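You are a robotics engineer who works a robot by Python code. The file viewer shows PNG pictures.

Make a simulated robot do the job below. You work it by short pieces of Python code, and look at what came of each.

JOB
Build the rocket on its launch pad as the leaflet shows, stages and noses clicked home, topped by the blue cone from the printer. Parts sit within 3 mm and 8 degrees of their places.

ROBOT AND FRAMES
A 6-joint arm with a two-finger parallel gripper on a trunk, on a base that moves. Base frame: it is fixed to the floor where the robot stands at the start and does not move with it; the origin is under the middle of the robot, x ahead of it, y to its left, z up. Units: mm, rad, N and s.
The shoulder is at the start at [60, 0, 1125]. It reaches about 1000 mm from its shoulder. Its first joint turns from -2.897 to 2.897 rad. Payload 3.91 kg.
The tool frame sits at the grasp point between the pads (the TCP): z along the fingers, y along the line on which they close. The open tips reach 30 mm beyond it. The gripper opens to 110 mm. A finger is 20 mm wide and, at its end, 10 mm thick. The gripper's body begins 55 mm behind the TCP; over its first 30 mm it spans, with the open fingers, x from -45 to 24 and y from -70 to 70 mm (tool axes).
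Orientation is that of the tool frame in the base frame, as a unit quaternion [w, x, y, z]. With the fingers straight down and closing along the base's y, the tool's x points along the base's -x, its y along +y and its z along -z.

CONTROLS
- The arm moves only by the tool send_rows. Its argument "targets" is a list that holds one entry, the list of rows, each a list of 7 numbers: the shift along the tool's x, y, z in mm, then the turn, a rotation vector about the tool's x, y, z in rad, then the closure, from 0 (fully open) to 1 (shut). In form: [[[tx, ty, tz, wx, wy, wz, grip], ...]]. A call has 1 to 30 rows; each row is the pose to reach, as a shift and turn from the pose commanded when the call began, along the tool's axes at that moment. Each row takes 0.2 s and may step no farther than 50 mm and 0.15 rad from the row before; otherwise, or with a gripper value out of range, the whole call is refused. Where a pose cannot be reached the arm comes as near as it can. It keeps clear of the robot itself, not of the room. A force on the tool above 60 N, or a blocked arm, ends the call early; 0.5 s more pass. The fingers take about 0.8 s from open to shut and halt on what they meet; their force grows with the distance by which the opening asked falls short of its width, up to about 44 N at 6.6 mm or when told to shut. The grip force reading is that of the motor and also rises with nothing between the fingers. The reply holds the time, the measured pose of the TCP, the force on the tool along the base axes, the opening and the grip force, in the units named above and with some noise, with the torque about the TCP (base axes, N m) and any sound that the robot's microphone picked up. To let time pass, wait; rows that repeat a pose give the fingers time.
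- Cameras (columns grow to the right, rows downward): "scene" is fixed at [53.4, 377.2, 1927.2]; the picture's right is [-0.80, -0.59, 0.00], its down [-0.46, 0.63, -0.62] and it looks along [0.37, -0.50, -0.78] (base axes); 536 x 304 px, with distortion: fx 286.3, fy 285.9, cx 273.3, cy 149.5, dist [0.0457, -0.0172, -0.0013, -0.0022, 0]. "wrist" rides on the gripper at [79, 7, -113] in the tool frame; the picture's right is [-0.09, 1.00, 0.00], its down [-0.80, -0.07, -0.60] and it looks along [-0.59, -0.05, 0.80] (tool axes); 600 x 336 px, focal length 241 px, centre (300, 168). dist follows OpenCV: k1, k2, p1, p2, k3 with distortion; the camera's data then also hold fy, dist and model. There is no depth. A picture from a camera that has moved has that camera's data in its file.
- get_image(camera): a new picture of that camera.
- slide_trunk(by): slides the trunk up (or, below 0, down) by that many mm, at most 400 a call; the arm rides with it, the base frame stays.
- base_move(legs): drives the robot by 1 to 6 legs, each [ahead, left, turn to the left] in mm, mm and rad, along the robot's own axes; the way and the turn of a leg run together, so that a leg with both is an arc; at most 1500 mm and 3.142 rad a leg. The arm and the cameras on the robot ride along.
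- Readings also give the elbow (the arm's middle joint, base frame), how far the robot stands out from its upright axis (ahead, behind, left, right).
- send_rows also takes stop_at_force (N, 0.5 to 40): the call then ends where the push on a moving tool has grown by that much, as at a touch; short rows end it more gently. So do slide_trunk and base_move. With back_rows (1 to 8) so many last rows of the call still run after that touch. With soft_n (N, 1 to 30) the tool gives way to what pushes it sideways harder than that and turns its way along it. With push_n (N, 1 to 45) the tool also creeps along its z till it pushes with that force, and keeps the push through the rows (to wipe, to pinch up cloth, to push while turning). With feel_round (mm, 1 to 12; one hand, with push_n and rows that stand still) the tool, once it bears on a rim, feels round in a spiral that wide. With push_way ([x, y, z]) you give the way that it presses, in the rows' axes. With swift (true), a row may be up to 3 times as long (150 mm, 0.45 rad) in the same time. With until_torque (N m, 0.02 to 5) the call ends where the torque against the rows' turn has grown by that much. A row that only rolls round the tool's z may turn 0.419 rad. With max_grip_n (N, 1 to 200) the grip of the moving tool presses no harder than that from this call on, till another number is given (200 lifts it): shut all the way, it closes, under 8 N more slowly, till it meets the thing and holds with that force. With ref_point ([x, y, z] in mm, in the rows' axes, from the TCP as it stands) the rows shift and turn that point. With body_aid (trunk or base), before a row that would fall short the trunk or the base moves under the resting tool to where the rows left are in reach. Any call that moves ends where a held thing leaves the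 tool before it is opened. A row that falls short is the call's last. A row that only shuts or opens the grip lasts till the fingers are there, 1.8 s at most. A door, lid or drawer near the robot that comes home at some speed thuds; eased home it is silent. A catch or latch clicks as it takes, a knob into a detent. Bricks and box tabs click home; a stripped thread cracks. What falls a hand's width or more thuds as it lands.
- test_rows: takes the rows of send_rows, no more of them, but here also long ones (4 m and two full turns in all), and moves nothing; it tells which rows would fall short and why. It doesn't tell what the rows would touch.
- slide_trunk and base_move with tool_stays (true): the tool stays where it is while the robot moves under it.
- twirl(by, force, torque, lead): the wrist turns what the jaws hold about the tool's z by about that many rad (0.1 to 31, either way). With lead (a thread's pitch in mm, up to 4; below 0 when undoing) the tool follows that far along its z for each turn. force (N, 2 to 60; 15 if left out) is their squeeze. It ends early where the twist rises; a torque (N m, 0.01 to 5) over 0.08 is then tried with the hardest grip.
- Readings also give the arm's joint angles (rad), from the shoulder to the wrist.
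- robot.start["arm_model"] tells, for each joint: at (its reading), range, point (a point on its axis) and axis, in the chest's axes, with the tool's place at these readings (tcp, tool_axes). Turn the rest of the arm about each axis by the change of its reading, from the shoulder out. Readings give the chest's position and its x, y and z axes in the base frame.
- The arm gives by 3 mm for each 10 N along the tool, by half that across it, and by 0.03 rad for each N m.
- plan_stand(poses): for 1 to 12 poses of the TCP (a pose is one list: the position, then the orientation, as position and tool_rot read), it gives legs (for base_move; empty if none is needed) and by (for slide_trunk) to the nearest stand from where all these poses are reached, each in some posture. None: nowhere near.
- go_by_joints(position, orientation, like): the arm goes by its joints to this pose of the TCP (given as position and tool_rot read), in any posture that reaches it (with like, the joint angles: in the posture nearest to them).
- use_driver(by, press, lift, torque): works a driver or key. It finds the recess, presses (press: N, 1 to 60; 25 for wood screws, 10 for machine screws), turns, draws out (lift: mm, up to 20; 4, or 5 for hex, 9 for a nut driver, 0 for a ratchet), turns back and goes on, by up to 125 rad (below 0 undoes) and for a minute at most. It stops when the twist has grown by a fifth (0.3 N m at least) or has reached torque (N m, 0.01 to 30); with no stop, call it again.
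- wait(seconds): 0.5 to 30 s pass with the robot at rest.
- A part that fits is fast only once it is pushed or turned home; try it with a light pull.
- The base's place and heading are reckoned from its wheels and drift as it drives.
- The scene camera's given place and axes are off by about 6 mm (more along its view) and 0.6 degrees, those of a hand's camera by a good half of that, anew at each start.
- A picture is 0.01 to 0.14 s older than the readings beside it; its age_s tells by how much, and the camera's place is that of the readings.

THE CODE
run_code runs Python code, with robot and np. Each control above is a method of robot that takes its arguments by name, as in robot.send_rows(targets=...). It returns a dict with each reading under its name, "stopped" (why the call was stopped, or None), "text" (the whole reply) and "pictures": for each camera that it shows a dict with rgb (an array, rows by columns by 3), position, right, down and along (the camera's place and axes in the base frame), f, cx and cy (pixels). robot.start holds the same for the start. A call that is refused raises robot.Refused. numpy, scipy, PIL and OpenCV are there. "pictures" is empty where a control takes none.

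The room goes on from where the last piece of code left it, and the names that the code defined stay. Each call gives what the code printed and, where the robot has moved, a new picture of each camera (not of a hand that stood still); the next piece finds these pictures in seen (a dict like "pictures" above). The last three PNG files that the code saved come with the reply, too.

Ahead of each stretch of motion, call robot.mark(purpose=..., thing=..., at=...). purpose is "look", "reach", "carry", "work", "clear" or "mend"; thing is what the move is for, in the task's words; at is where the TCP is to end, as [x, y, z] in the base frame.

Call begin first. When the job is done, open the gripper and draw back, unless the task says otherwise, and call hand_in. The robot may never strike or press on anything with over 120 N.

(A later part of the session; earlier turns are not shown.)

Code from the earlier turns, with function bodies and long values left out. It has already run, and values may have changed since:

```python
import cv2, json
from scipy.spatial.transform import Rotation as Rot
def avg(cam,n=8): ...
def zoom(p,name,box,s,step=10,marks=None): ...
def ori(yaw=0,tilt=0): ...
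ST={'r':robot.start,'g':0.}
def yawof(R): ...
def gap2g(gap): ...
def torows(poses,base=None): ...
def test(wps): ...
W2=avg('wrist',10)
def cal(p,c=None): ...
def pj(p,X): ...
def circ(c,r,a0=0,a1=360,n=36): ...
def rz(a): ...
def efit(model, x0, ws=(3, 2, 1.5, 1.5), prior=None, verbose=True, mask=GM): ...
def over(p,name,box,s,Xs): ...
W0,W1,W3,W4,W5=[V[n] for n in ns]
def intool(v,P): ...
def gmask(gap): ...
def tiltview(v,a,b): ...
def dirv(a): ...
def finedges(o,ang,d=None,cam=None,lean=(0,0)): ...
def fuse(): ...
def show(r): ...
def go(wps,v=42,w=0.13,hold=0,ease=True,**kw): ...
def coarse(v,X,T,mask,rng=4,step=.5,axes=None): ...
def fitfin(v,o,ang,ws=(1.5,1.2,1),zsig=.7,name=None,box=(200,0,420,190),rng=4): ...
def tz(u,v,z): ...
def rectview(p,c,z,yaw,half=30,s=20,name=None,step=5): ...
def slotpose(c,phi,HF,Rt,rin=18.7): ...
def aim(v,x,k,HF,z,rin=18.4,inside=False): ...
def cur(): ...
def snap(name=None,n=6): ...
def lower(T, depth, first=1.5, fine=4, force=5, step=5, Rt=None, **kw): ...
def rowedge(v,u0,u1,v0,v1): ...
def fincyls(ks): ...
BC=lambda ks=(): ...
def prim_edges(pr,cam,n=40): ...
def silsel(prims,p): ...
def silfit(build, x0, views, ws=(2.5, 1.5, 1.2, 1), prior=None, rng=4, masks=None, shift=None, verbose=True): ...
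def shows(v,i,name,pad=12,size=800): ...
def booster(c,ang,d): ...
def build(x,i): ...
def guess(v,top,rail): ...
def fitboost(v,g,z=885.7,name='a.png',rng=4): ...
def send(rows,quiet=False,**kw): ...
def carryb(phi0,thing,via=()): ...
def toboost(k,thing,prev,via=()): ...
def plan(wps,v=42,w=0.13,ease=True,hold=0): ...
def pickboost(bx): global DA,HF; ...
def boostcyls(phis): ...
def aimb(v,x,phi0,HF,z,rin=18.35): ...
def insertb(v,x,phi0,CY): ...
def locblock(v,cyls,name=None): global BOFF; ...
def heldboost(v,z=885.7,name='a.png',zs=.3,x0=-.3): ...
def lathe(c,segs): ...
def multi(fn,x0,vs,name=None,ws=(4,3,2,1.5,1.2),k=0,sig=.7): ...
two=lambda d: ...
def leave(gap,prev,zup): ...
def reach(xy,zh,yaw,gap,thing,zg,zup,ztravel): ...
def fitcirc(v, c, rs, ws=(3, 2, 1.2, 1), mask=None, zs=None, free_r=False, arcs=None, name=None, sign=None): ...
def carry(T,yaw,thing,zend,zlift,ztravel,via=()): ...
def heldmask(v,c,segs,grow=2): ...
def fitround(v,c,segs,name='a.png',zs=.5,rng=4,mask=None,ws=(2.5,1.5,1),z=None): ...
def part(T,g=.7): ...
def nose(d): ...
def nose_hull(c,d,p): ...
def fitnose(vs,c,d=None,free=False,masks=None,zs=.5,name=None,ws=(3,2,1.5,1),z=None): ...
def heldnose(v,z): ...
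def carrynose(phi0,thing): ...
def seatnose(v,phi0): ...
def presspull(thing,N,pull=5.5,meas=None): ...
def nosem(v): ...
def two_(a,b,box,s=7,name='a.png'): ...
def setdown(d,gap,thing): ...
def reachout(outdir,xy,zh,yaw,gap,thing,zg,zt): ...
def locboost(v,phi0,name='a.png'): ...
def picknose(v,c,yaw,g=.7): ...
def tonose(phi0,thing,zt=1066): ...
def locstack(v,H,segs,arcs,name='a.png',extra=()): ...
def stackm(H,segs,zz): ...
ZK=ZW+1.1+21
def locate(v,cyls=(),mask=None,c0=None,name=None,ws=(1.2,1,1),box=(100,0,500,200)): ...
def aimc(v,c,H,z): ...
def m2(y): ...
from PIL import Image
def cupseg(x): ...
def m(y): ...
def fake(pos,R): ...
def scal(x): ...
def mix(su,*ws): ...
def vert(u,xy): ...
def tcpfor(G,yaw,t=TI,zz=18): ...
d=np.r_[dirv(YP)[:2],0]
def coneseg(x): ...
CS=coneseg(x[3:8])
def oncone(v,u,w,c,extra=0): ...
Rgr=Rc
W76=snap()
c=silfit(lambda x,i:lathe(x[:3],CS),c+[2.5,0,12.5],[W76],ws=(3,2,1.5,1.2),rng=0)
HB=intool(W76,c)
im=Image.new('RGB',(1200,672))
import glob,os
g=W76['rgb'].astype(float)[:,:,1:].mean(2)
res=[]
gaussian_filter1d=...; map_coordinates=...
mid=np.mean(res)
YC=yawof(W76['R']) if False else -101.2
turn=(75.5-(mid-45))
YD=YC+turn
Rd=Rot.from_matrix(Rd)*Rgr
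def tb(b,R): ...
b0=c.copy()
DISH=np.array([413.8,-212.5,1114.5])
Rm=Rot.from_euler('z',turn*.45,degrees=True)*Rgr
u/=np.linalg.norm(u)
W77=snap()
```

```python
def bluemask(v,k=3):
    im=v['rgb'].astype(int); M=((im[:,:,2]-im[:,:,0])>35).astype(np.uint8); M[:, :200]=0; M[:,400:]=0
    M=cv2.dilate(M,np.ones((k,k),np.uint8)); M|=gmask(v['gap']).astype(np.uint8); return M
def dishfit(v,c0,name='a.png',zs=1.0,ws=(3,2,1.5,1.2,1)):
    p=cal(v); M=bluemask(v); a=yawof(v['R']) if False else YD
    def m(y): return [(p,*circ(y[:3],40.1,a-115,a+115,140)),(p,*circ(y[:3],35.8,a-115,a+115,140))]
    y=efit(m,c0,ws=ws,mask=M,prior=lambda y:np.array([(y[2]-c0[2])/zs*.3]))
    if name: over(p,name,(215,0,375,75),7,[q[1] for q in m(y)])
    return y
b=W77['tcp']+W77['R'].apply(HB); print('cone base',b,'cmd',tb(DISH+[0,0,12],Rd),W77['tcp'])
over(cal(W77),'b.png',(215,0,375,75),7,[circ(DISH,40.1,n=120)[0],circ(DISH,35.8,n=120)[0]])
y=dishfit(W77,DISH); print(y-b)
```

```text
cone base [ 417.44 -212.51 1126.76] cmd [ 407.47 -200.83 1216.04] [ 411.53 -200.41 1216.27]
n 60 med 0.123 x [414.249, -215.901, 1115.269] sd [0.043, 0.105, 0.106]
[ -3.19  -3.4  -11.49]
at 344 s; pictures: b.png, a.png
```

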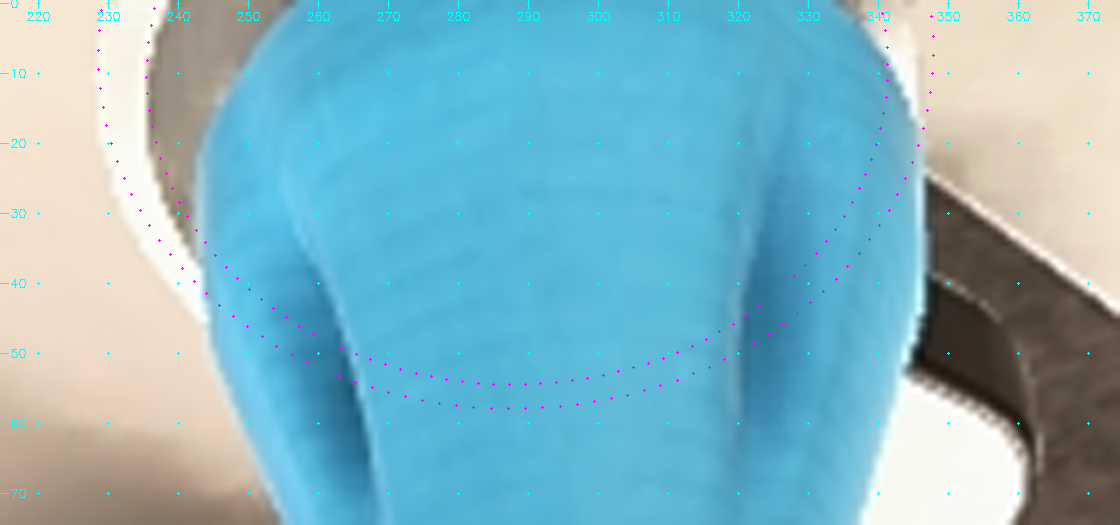

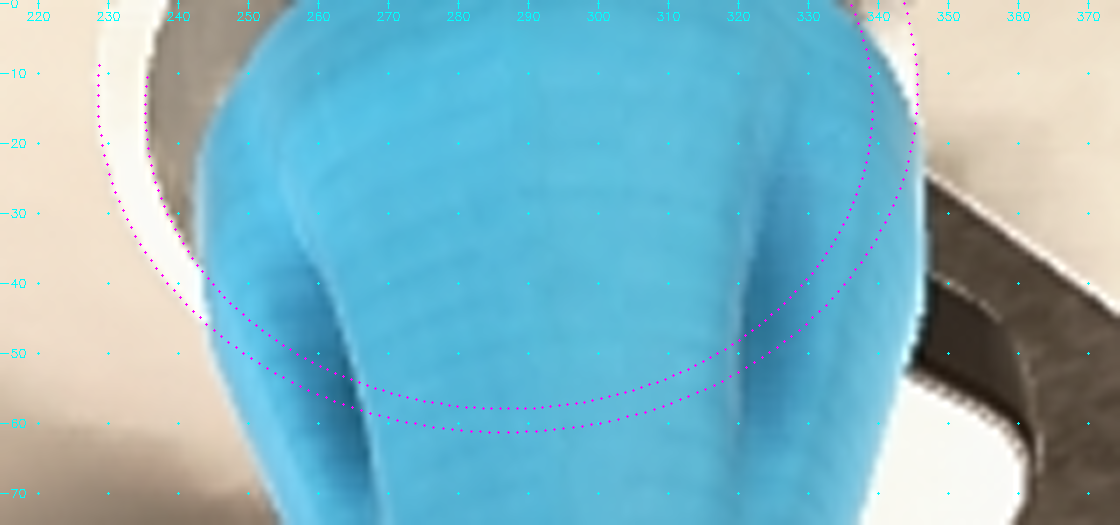

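```python
p0,Rc=cur()
r=go([(p0+[-1.5,-2.8,-7],)],v=4)
W78=snap(); b=W78['tcp']+W78['R'].apply(HB); y=dishfit(W78,y); print(b,y-b)
```

```text
t 345.2 p [408.1, -202.6, 1208.3] yaw -62.0 z [0.3, -0.569, -0.765] F [0.2, -0.3, -0.4] T [0.02, 0.01, -0.02] gap 37.7 44.1 stop None []
n 67 med 0.151 x [413.785, -214.681, 1115.36] sd [0.049, 0.088, 0.097]
[ 414.13 -214.62 1118.8 ] [-0.35 -0.06 -3.44]
at 345 s; pictures: scene, wrist, a.png
```

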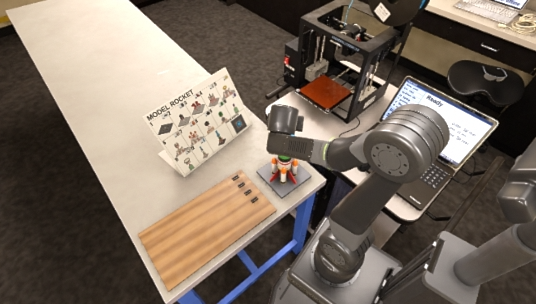

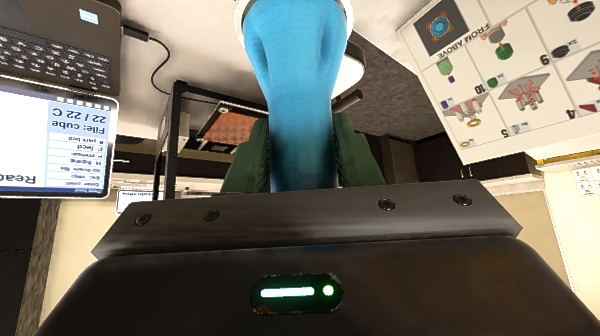

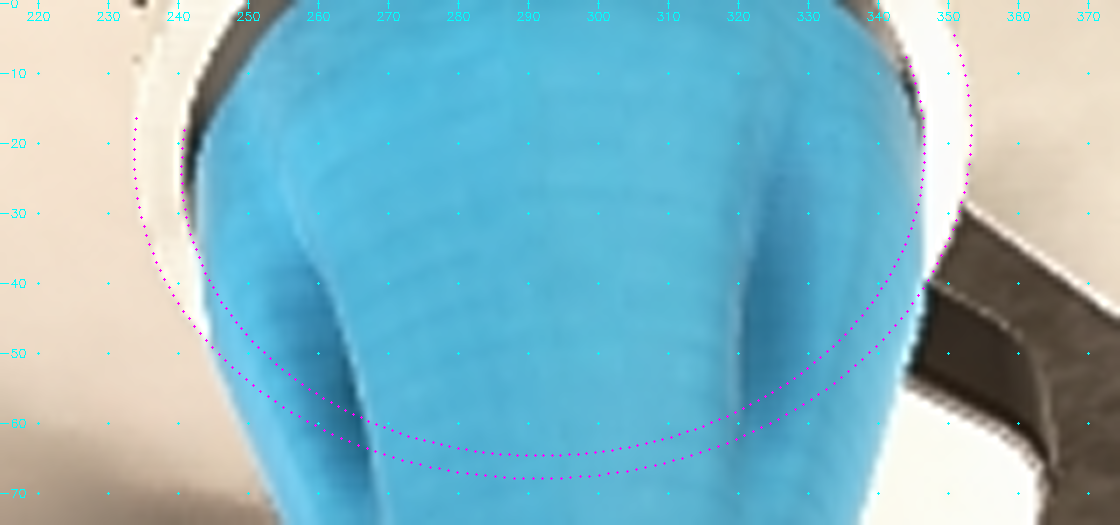

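```python
p0,Rc=cur()
r=lower(p0+[.1,0,0],14,first=1.2,fine=4.5,force=6,step=2.5)
W79=snap(); b=W79['tcp']+W79['R'].apply(HB); y=dishfit(W79,y); print(b,y-b)
```

```text
t 346.8 p [407.6, -203.3, 1205.9] yaw -62.0 z [0.306, -0.572, -0.761] F [0.2, 1.1, 0.4] T [-0.05, -0.06, 0.0] gap 37.7 43.5 stop stopped in row 5: the force on the tool changed by as much as was asked; the commanded pose now lies on the row's line, as far along as the tool got []
n 74 med 0.139 x [413.667, -215.343, 1114.886] sd [0.041, 0.074, 0.081]
[ 414.22 -215.73 1116.46] [-0.55  0.38 -1.57]
at 347 s; pictures: scene, wrist, a.png
```

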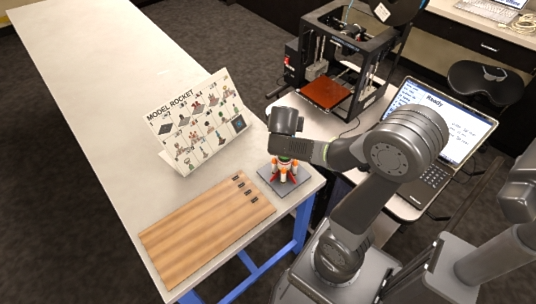

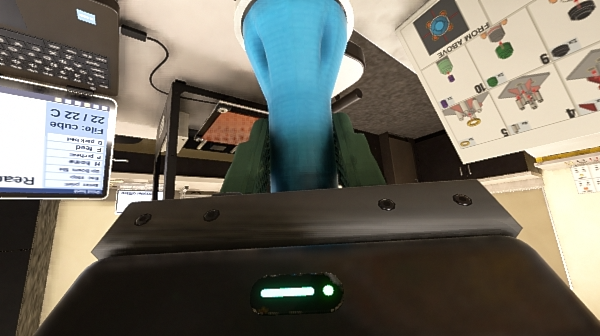

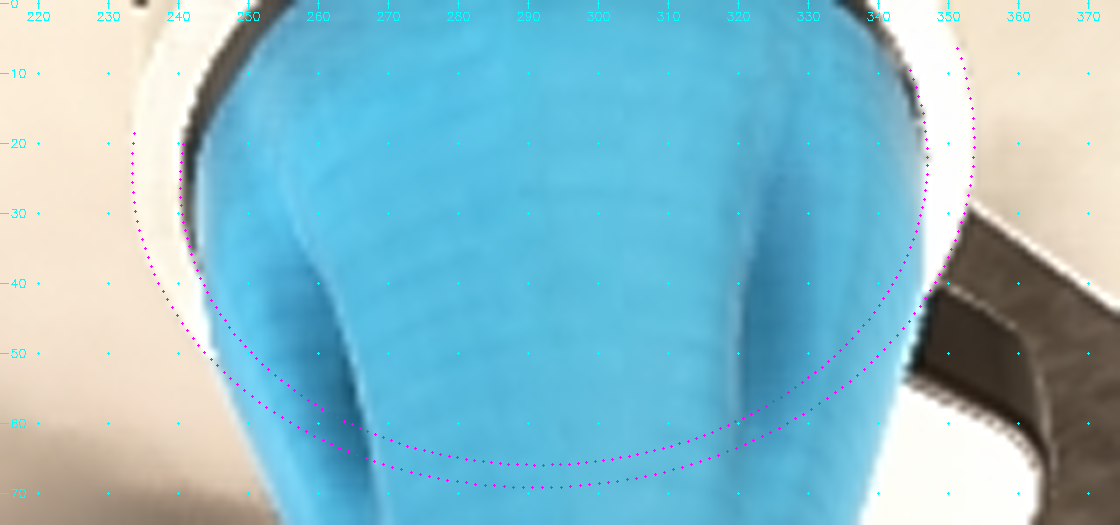

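```python
v=W79; p=cal(v)
for gapz in (0,.6):
    zb=y[2]+gapz
    def m(q): return [(p,*circ([q[0],q[1],zb],q[2],YD+180-85,YD+180-20,40)),(p,*circ([q[0],q[1],zb],q[2],YD+180+20,YD+180+85,40))]
    q=efit(m,[b[0]+.5,b[1]-1,35.3],ws=(1.2,1,.8),mask=gmask(v['gap']))
    print(gapz,(y[:2]-q[:2]).round(2),q[2])
over(p,'a.png',(228,0,272,44),20,[k[1] for k in m(q)]); over(p,'b.png',(318,0,362,44),20,[k[1] for k in m(q)])
```

```text
n 41 med 0.181 x [415.228, -217.486, 35.633] sd [0.089, 0.159, 0.088]
0 [-1.56  2.14] 35.6332797724463
n 43 med 0.169 x [414.884, -216.871, 35.421] sd [0.082, 0.147, 0.081]
0.6 [-1.22  1.53] 35.4212275343875
at 347 s; pictures: a.png, b.png
```

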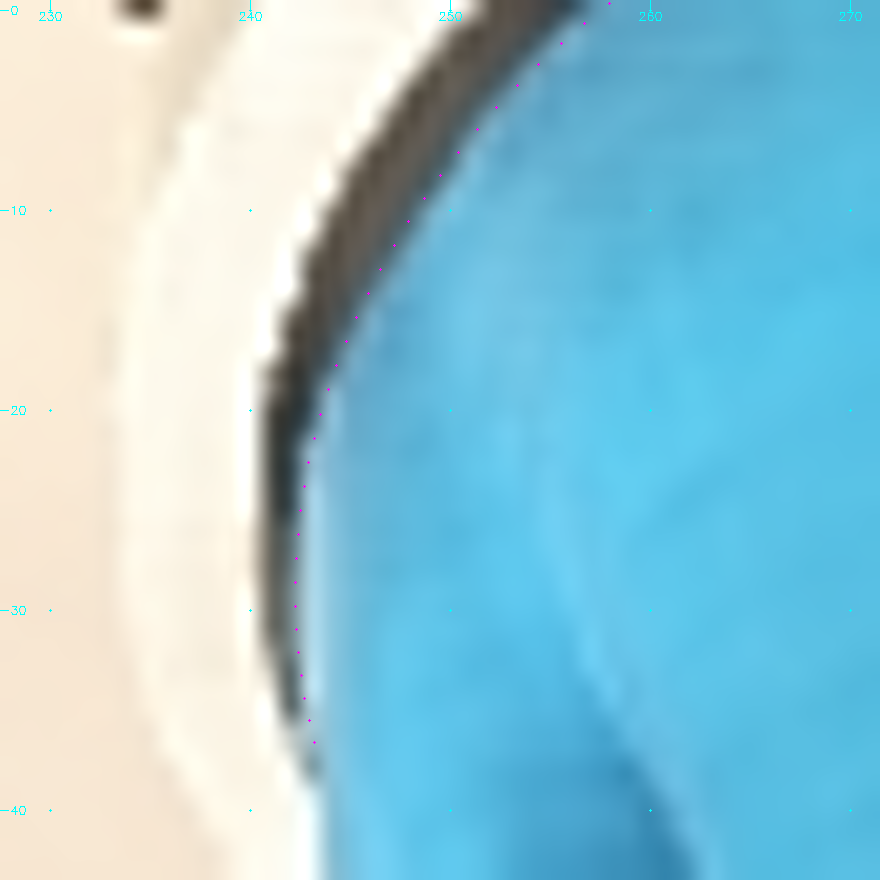

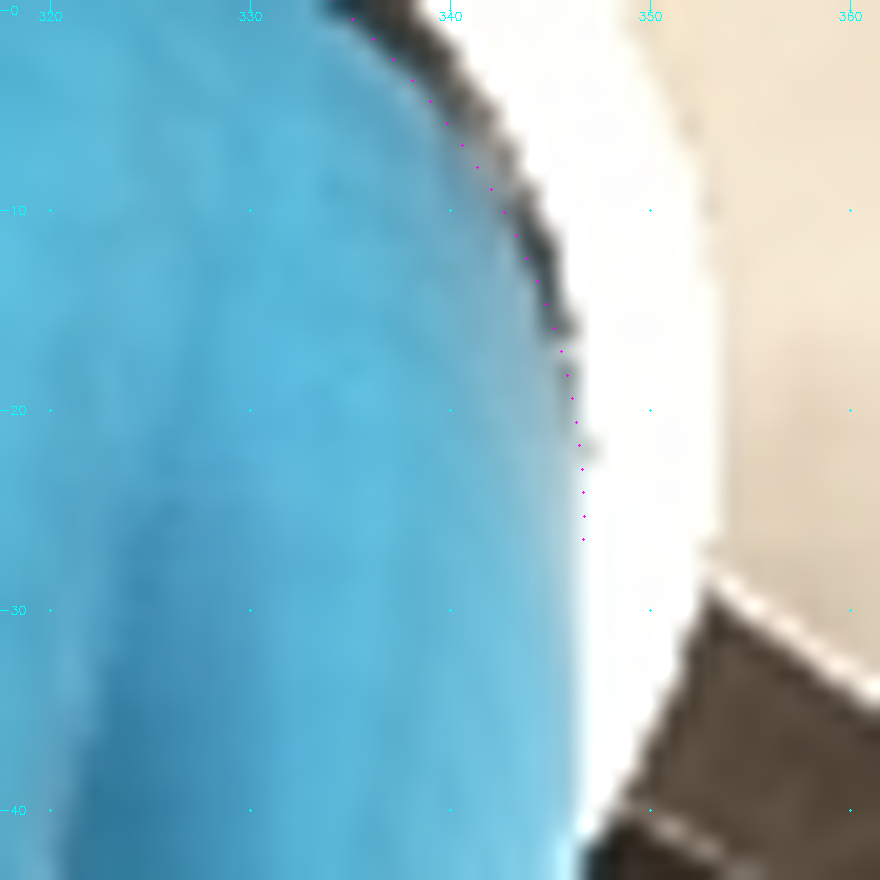

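```python
p0,Rc=cur(); Tn=p0+[-1.2,1.6,0]
robot.mark(purpose='work',thing='blue cone',at=(Tn-[0,0,7]).tolist())
r=send(torows([(Tn+[0,0,z],Rc,1) for z in (.8,.5,-1,-2.5,-4,-6,-8,-10,-12)]),stop_at_force=6)
W80=snap(); b=W80['tcp']+W80['R'].apply(HB); y=dishfit(W80,y); print(b,y-b)
```

```text
t 349.1 p [405.3, -202.3, 1199.9] yaw -62.0 z [0.301, -0.567, -0.767] F [-0.5, -0.8, 1.2] T [0.03, 0.0, 0.03] gap 37.7 44.1 stop stopped in row 9: the force on the tool changed by as much as was asked; the commanded pose now lies on the row's line, as far along as the tool got []
n 81 med 0.179 x [412.463, -214.954, 1115.438] sd [0.067, 0.117, 0.09]
[ 411.36 -214.   1110.32] [ 1.11 -0.96  5.12]
at 349 s; pictures: scene, wrist, a.png
```

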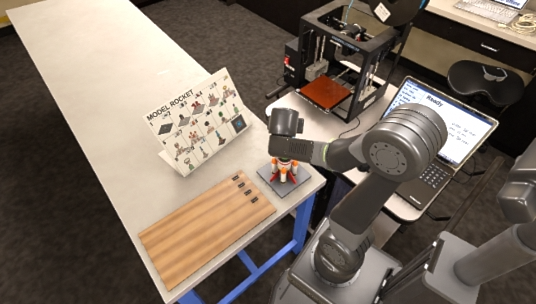

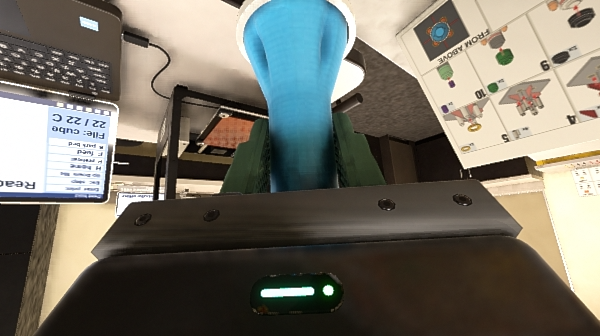

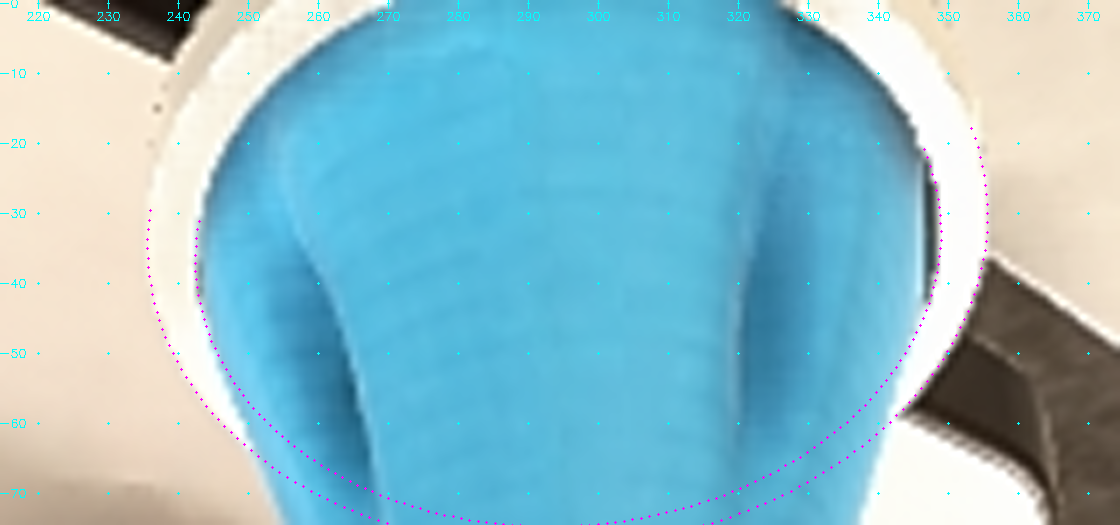

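```python
p0,Rc=cur(); robot.mark(purpose='work',thing='blue cone',at=p0.tolist())
way=Rc.inv().apply([0,0,-1])
r=send([[0,0,0,0,0,0,1]]*5,push_n=15,push_way=way.tolist())
W81=snap(); b=W81['tcp']+W81['R'].apply(HB); y=dishfit(W81,y,name=None); print(b,y-b)
two_(W80,W81,(220,0,380,130),5,'a.png')
```

```text
t 350.3 p [405.5, -201.6, 1199.3] yaw -62.1 z [0.302, -0.572, -0.763] F [-0.6, -0.7, 15.3] T [-0.06, 0.06, 0.01] gap 37.7 43.8 stop None ['mean force: [0.16, -0.56, 12.54]']
n 79 med 0.173 x [412.93, -214.743, 1115.1] sd [0.067, 0.114, 0.09]
[ 411.85 -213.81 1109.88] [ 1.08 -0.93  5.22]
at 350 s; pictures: scene, wrist, a.png
```

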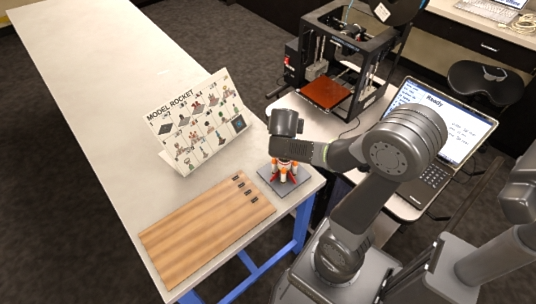

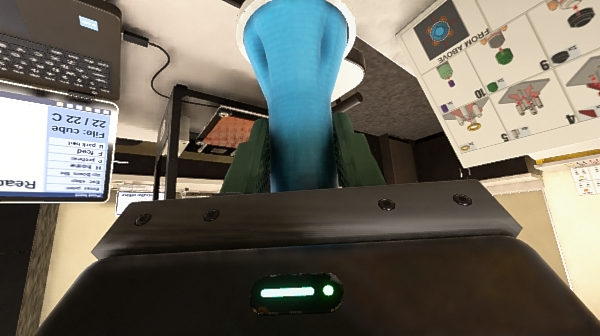

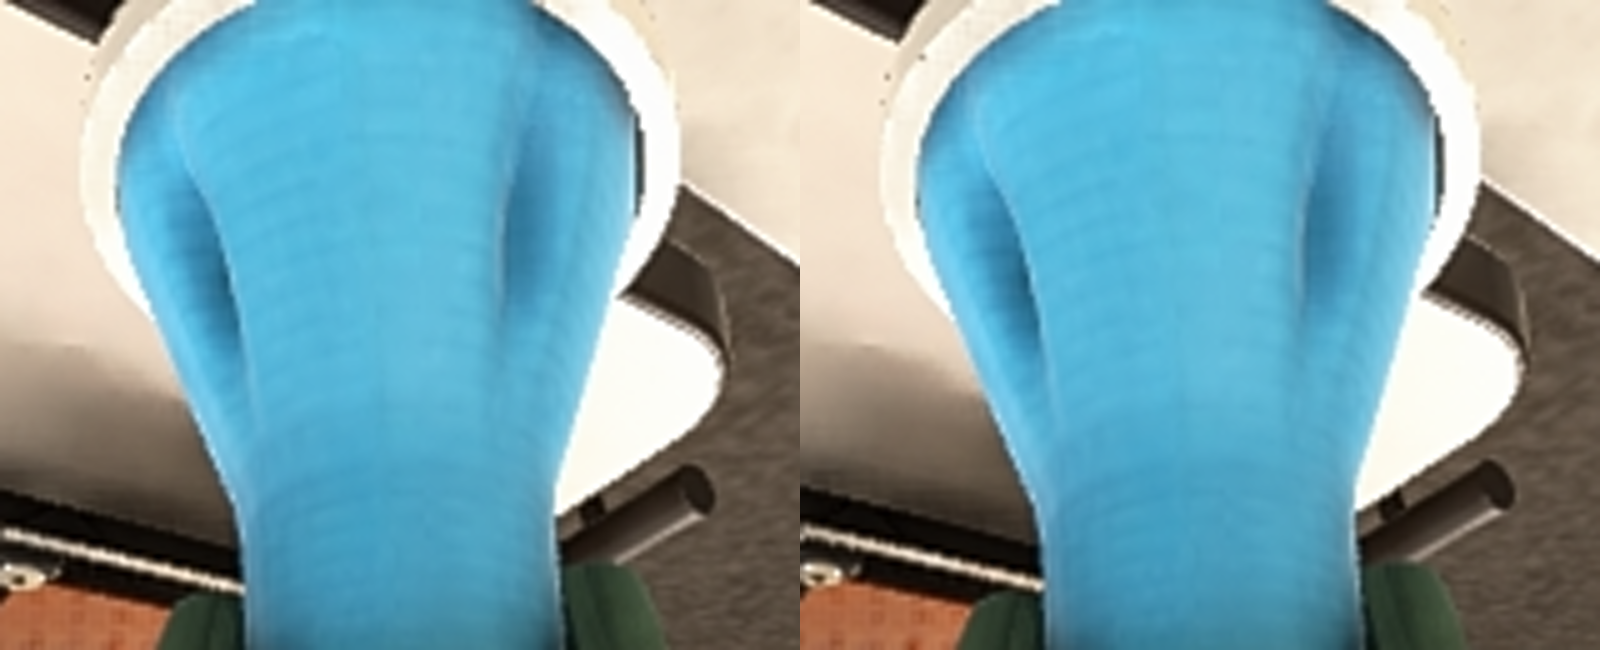

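```python
r=send([[0,0,0,0,0,0,1]]*5,push_n=28,push_way=way.tolist())
W82=snap(); b=W82['tcp']+W82['R'].apply(HB); y=dishfit(W82,y,name=None); print(b,y-b); print(r['text'][-400:])
two_(W80,W82,(220,0,380,130),5,'a.png')
```

```text
t 351.6 p [405.7, -200.4, 1198.8] yaw -62.0 z [0.306, -0.573, -0.761] F [-0.3, -0.8, 27.5] T [-0.14, 0.13, -0.03] gap 37.7 44.0 stop None ['mean force: [-0.13, -0.82, 25.42]']
n 82 med 0.146 x [413.191, -213.575, 1114.986] sd [0.05, 0.089, 0.068]
[ 412.26 -212.81 1109.4 ] [ 0.93 -0.77  5.59]
_force: 44.0
joint angles: [0.15, 0.108, 0.0, 2.063, -0.904, 0.724, 1.559]
elbow: [56.0, 1.5, 1557.7]
joints allow a turn about the tool's z of: [1.396, -4.538]
trunk travel left (down, up): [-540.0, 0.0]
robot x, y, heading: [1.1, -0.7, -0.001]
stands out: [447.0, 280.0, 280.0, 280.0]
chest position: [-1.9, 0.5, 1126.0]
chest axes: [[1.0, 0.0, 0.0012], [0.0, 1.0, -0.0003], [-0.0012, 0.0003, 1.0]]
at 352 s; pictures: scene, wrist, a.png
```

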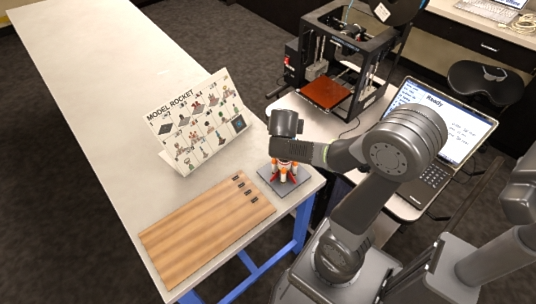

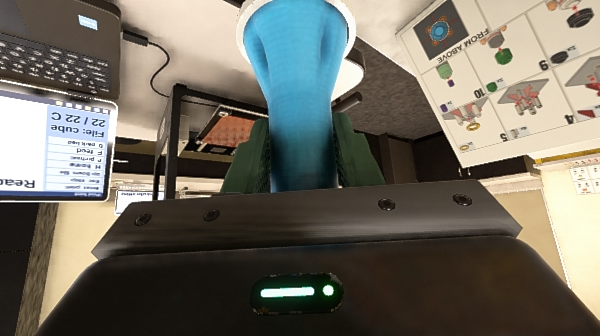

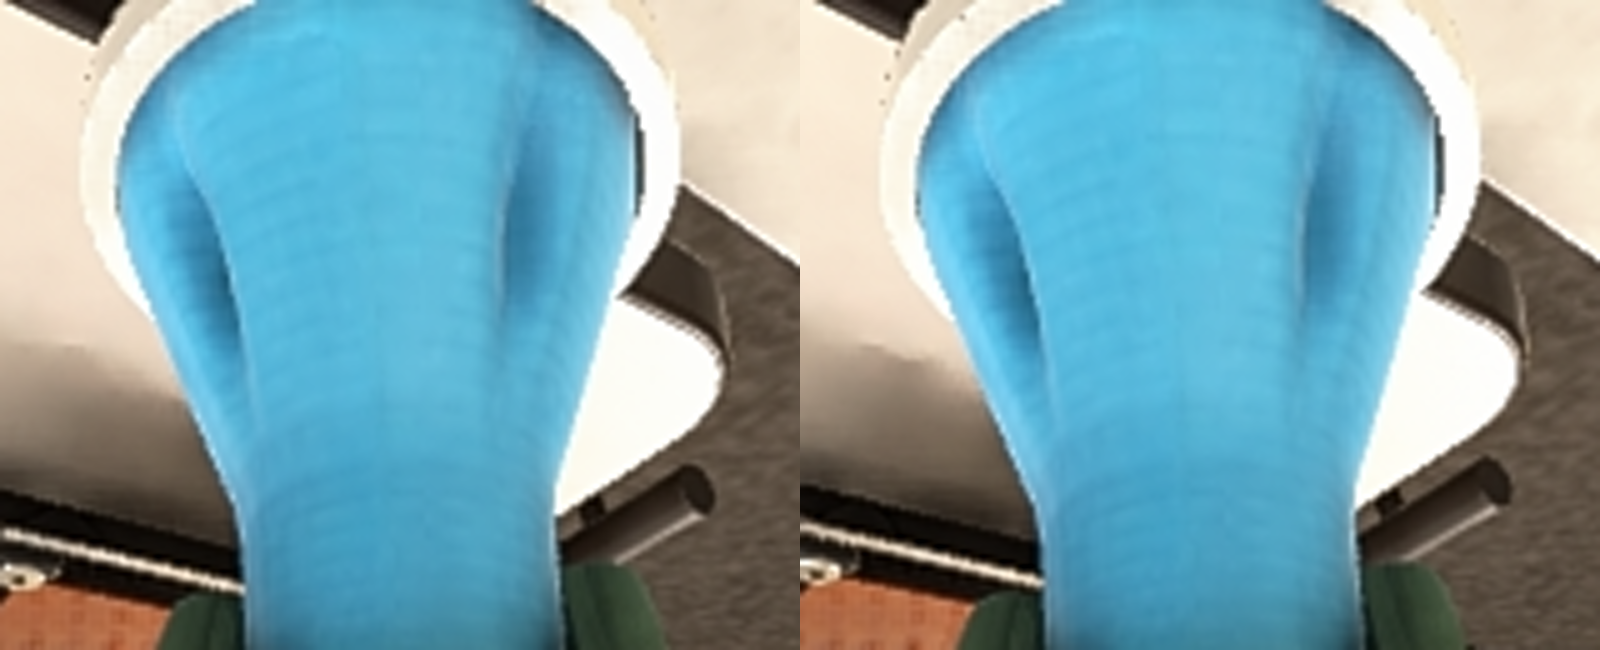

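```python
p0,Rc=cur(); robot.mark(purpose='clear',thing='blue cone',at=p0.tolist())
r=send([[*(-way*z),0,0,0,1] for z in (2.5,5,6.8,6.8)])
W83=snap(); b=W83['tcp']+W83['R'].apply(HB); y=dishfit(W83,y,name=None); print(b,y-b)
```

```text
t 352.5 p [405.8, -201.6, 1200.2] yaw -62.2 z [0.303, -0.569, -0.765] F [0.7, 0.4, 9.5] T [-0.02, -0.04, 0.0] gap 37.7 43.7 stop None []
n 80 med 0.171 x [413.164, -214.388, 1115.934] sd [0.061, 0.106, 0.085]
[ 412.19 -213.53 1110.66] [ 0.97 -0.86  5.28]
at 353 s; pictures: scene, wrist
```

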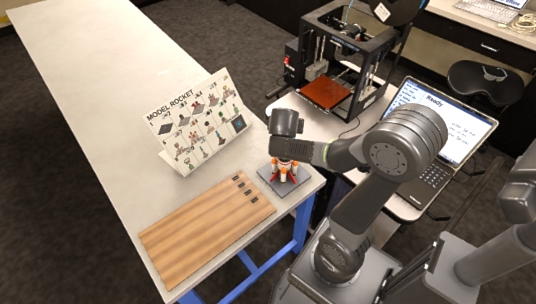

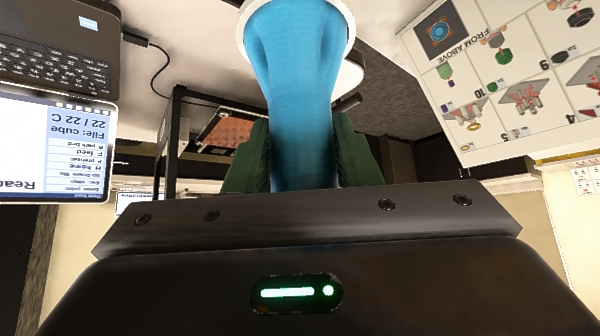

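```python
p0,Rc=cur(); dd=np.r_[dirv(YD)[:2],0]; Tend=np.array([413.5,-212,1300])-165*dd; Rend=ori(YD,27)
test([(p0-70*Rc.apply([0,0,1]),Rc),(Tend,Rend)])
robot.mark(purpose='clear',thing='blue cone',at=Tend.tolist())
r=send([[*(-way*3.2),0,0,0,1],[*(-way*3.2),0,0,0,1],[*(-way*3.2),0,0,0,gap2g(66)],[*(-way*3.2),0,0,0,gap2g(66)],[*(-way*3.2),0,0,0,gap2g(66)]])
W84=snap(); zoom(W84,'b.png',(200,0,400,200),4)
if r['finger_gap']>60:
    p0,Rc=cur()
    r=go([(p0-60*Rc.apply([0,0,1]),Rc),(Tend,Rend,0)],v=30,w=.1)
    W85=snap(); zoom(np.ascontiguousarray(W85['rgb'][::-1,::-1]),'a.png',(220,136,380,336),5,step=0)
```

```text
would fall short: row 2 (row 2: the arm would meet the robot's body; short by 39.0 mm and 0.07 rad; the last pose is in reach with the trunk moved by -200.0 mm; with body_aid the robot looks for a place from which the rows are in reach)
t 354.0 p [405.7, -201.8, 1200.2] yaw -62.0 z [0.302, -0.567, -0.766] F [1.7, -0.2, 0.2] T [0.0, 0.0, 0.01] gap 65.5 0.0 stop None ['mean force: [-0.16, -0.05, 0.19]']
t 355.8 p [353.6, -99.7, 1283.9] yaw -61.7 z [0.241, -0.461, -0.854] F [0.0, 0.1, 0.0] T [0.05, 0.0, 0.01] gap 109.9 0.1 stop None ["out of reach, approached as far as the arm can: row 6 (row 6: the arm would meet the robot's body; short by 6.0 mm and 0.017 rad)"]
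at 356 s; pictures: scene, wrist, b.png, a.png
```

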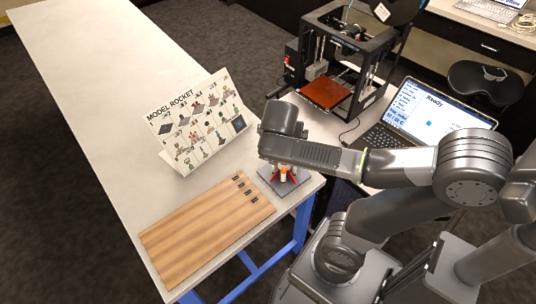

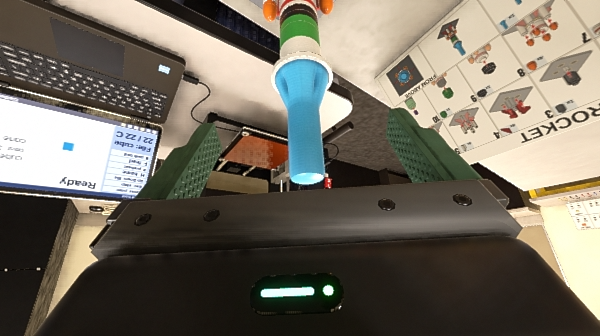

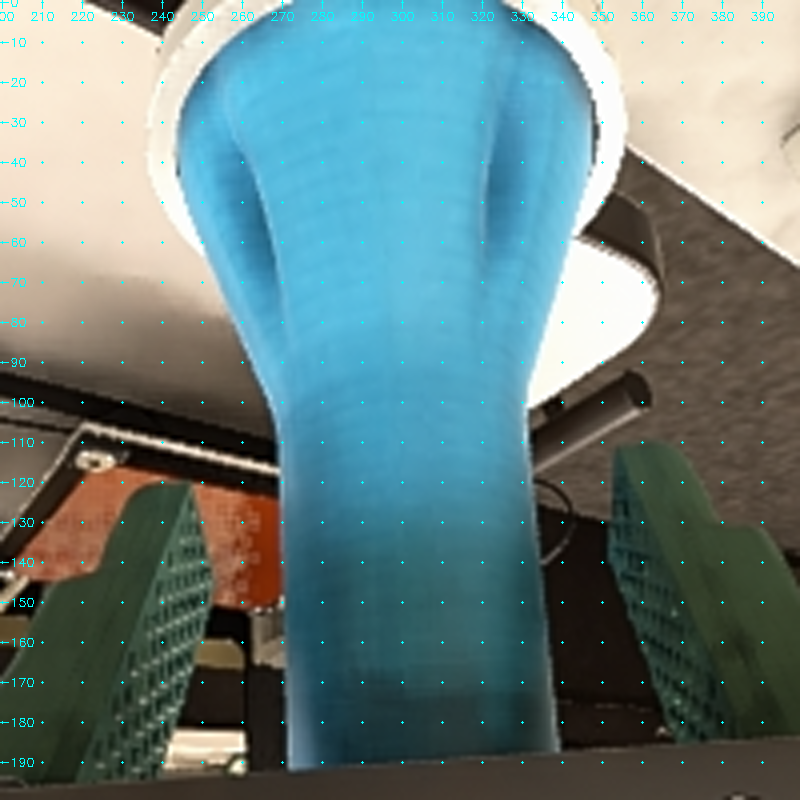

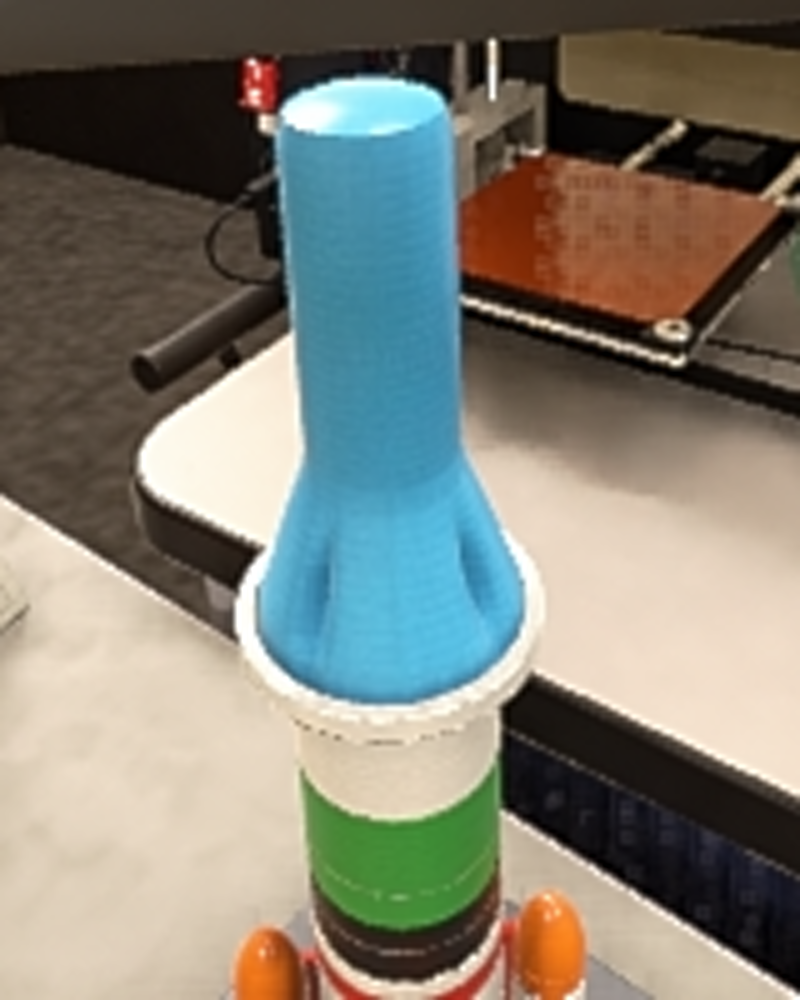

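```python
v=W85
ca=silfit(lambda x,i:lathe(x[:3],CS[1:]),[413.5,-214,1108.5],[v],ws=(3,2,1.5,1.2),rng=0)
yd=dishfit(v,np.array([413.5,-214,1115.]),name=None,ws=(2,1.5,1.2,1))
p=cal(v); a=YD+180
def m(q): return [(p,*circ([q[0],q[1],z],27.8,a-70,a+70,40)) for z in (893+ZK+1.4,893+ZK+40)]
q=efit(m,[413.5,-214],ws=(2,1.5,1),mask=gmask(110))
print('cone',ca.round(1),'dish',yd.round(1),'green',q.round(1))
X=[np.array([[ca[0]+rr*np.cos(t),ca[1]+rr*np.sin(t),ca[2]+h] for h,rr in ((18,31.6),(26,28.7),(34,25.8))]) for t in np.radians([75.5,165.5])]
over(p,'a.png',(255,0,350,190),5,[ST['sil'][0]]+X+[k[1] for k in m(q)])
s=avg('scene',8); zoom(s,'b.png',(245,140,330,205),10,step=0)
```

```text
n 119 med 0.28 x [411.6, -210.13, 1112.72] sd [0.18, 0.34, 0.26]
n 78 med 0.138 x [414.006, -214.415, 1116.362] sd [0.147, 0.271, 0.22]
n 74 med 0.251 x [413.759, -214.667] sd [0.134, 0.112]
cone [ 411.6 -210.1 1112.7] dish [ 414.  -214.4 1116.4] green [ 413.8 -214.7]
at 356 s; pictures: a.png, b.png
```

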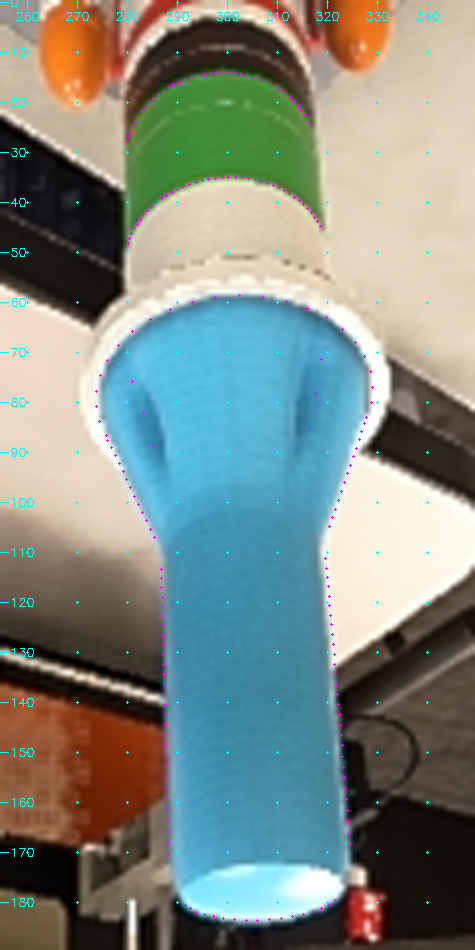

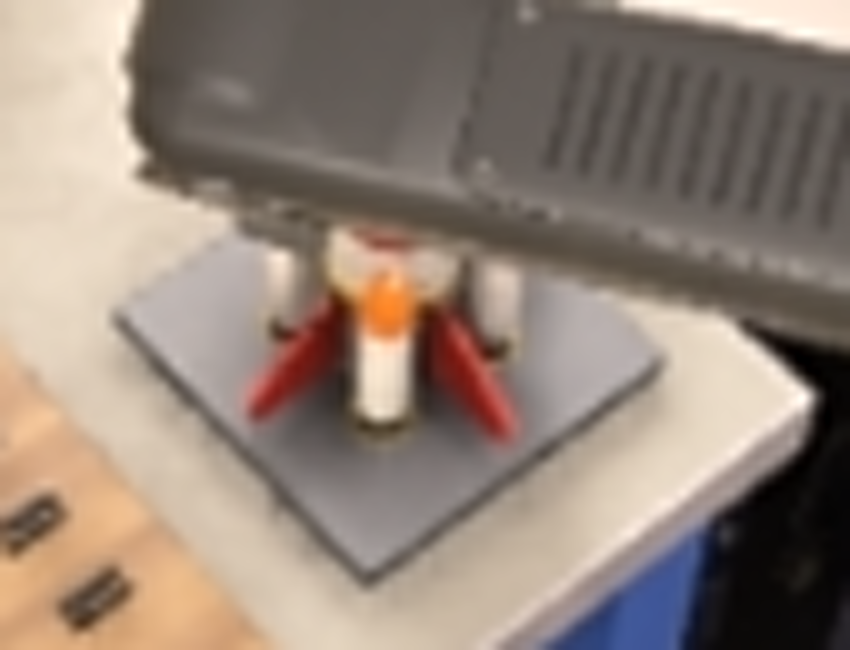

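```python
M=gmask(110).copy(); M[:94,:]=1
c2=silfit(lambda x,i:lathe(x[:3],CS),[414,-214.4,1109.6],[v],ws=(1.5,1.2,1),rng=0,masks=[M],prior=lambda x:(x[2]-(yd[2]-6.7))/.3*.3*5)
print('cone - dish',(c2-yd).round(2))
over(p,'a.png',(255,40,350,190),6,[ST['sil'][0]])
g=v['rgb'].astype(float)[:,:,1:].mean(2)
for hz in (24,28,32):
    rr=np.interp(hz,[0,CS[0][3],CS[1][3]],[CS[0][0],CS[0][0],CS[1][2]]); A=np.arange(60,180,.25)
    uv=pj(p,c2+np.c_[rr*np.cos(np.radians(A)),rr*np.sin(np.radians(A)),0*A+hz]); dp=gaussian_filter1d(map_coordinates(g,[uv[:,1],uv[:,0]],order=1),4,order=1)
    k1=(A>70)&(A<110); k2=(A>135)&(A<170); a1=A[k1][np.argmax(dp[k1])]; a2=A[k2][np.argmin(dp[k2])]; print(hz,'groove vs fin',round((a1+a2)/2-45-75.5,1))
```

```text
n 73 med 0.182 x [413.24, -213.62, 1109.65] sd [0.21, 0.42, 0.06]
cone - dish [-0.77  0.8  -6.71]
24 groove vs fin 1.0
28 groove vs fin 0.0
32 groove vs fin 0.6
at 356 s; pictures: a.png
```

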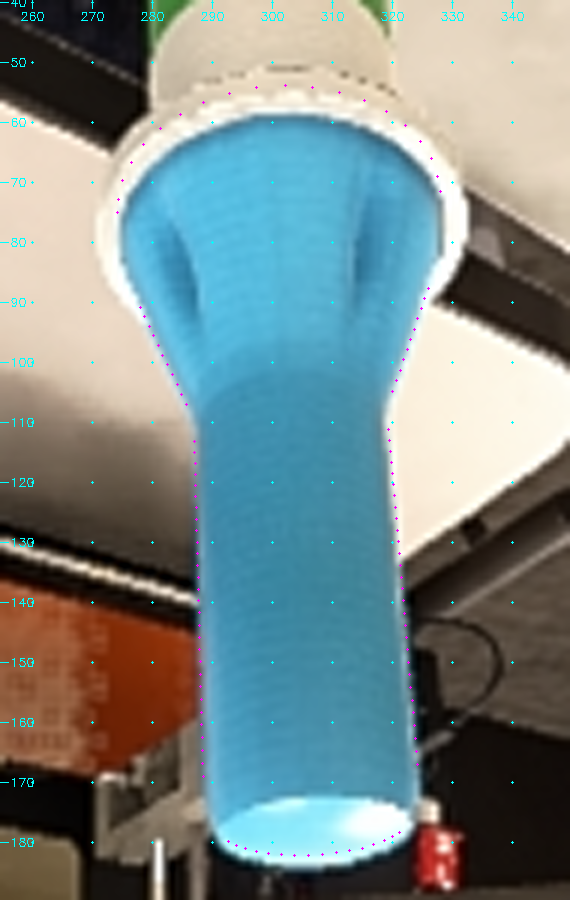

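Request:
hand_in()

```text
Handed in.
```

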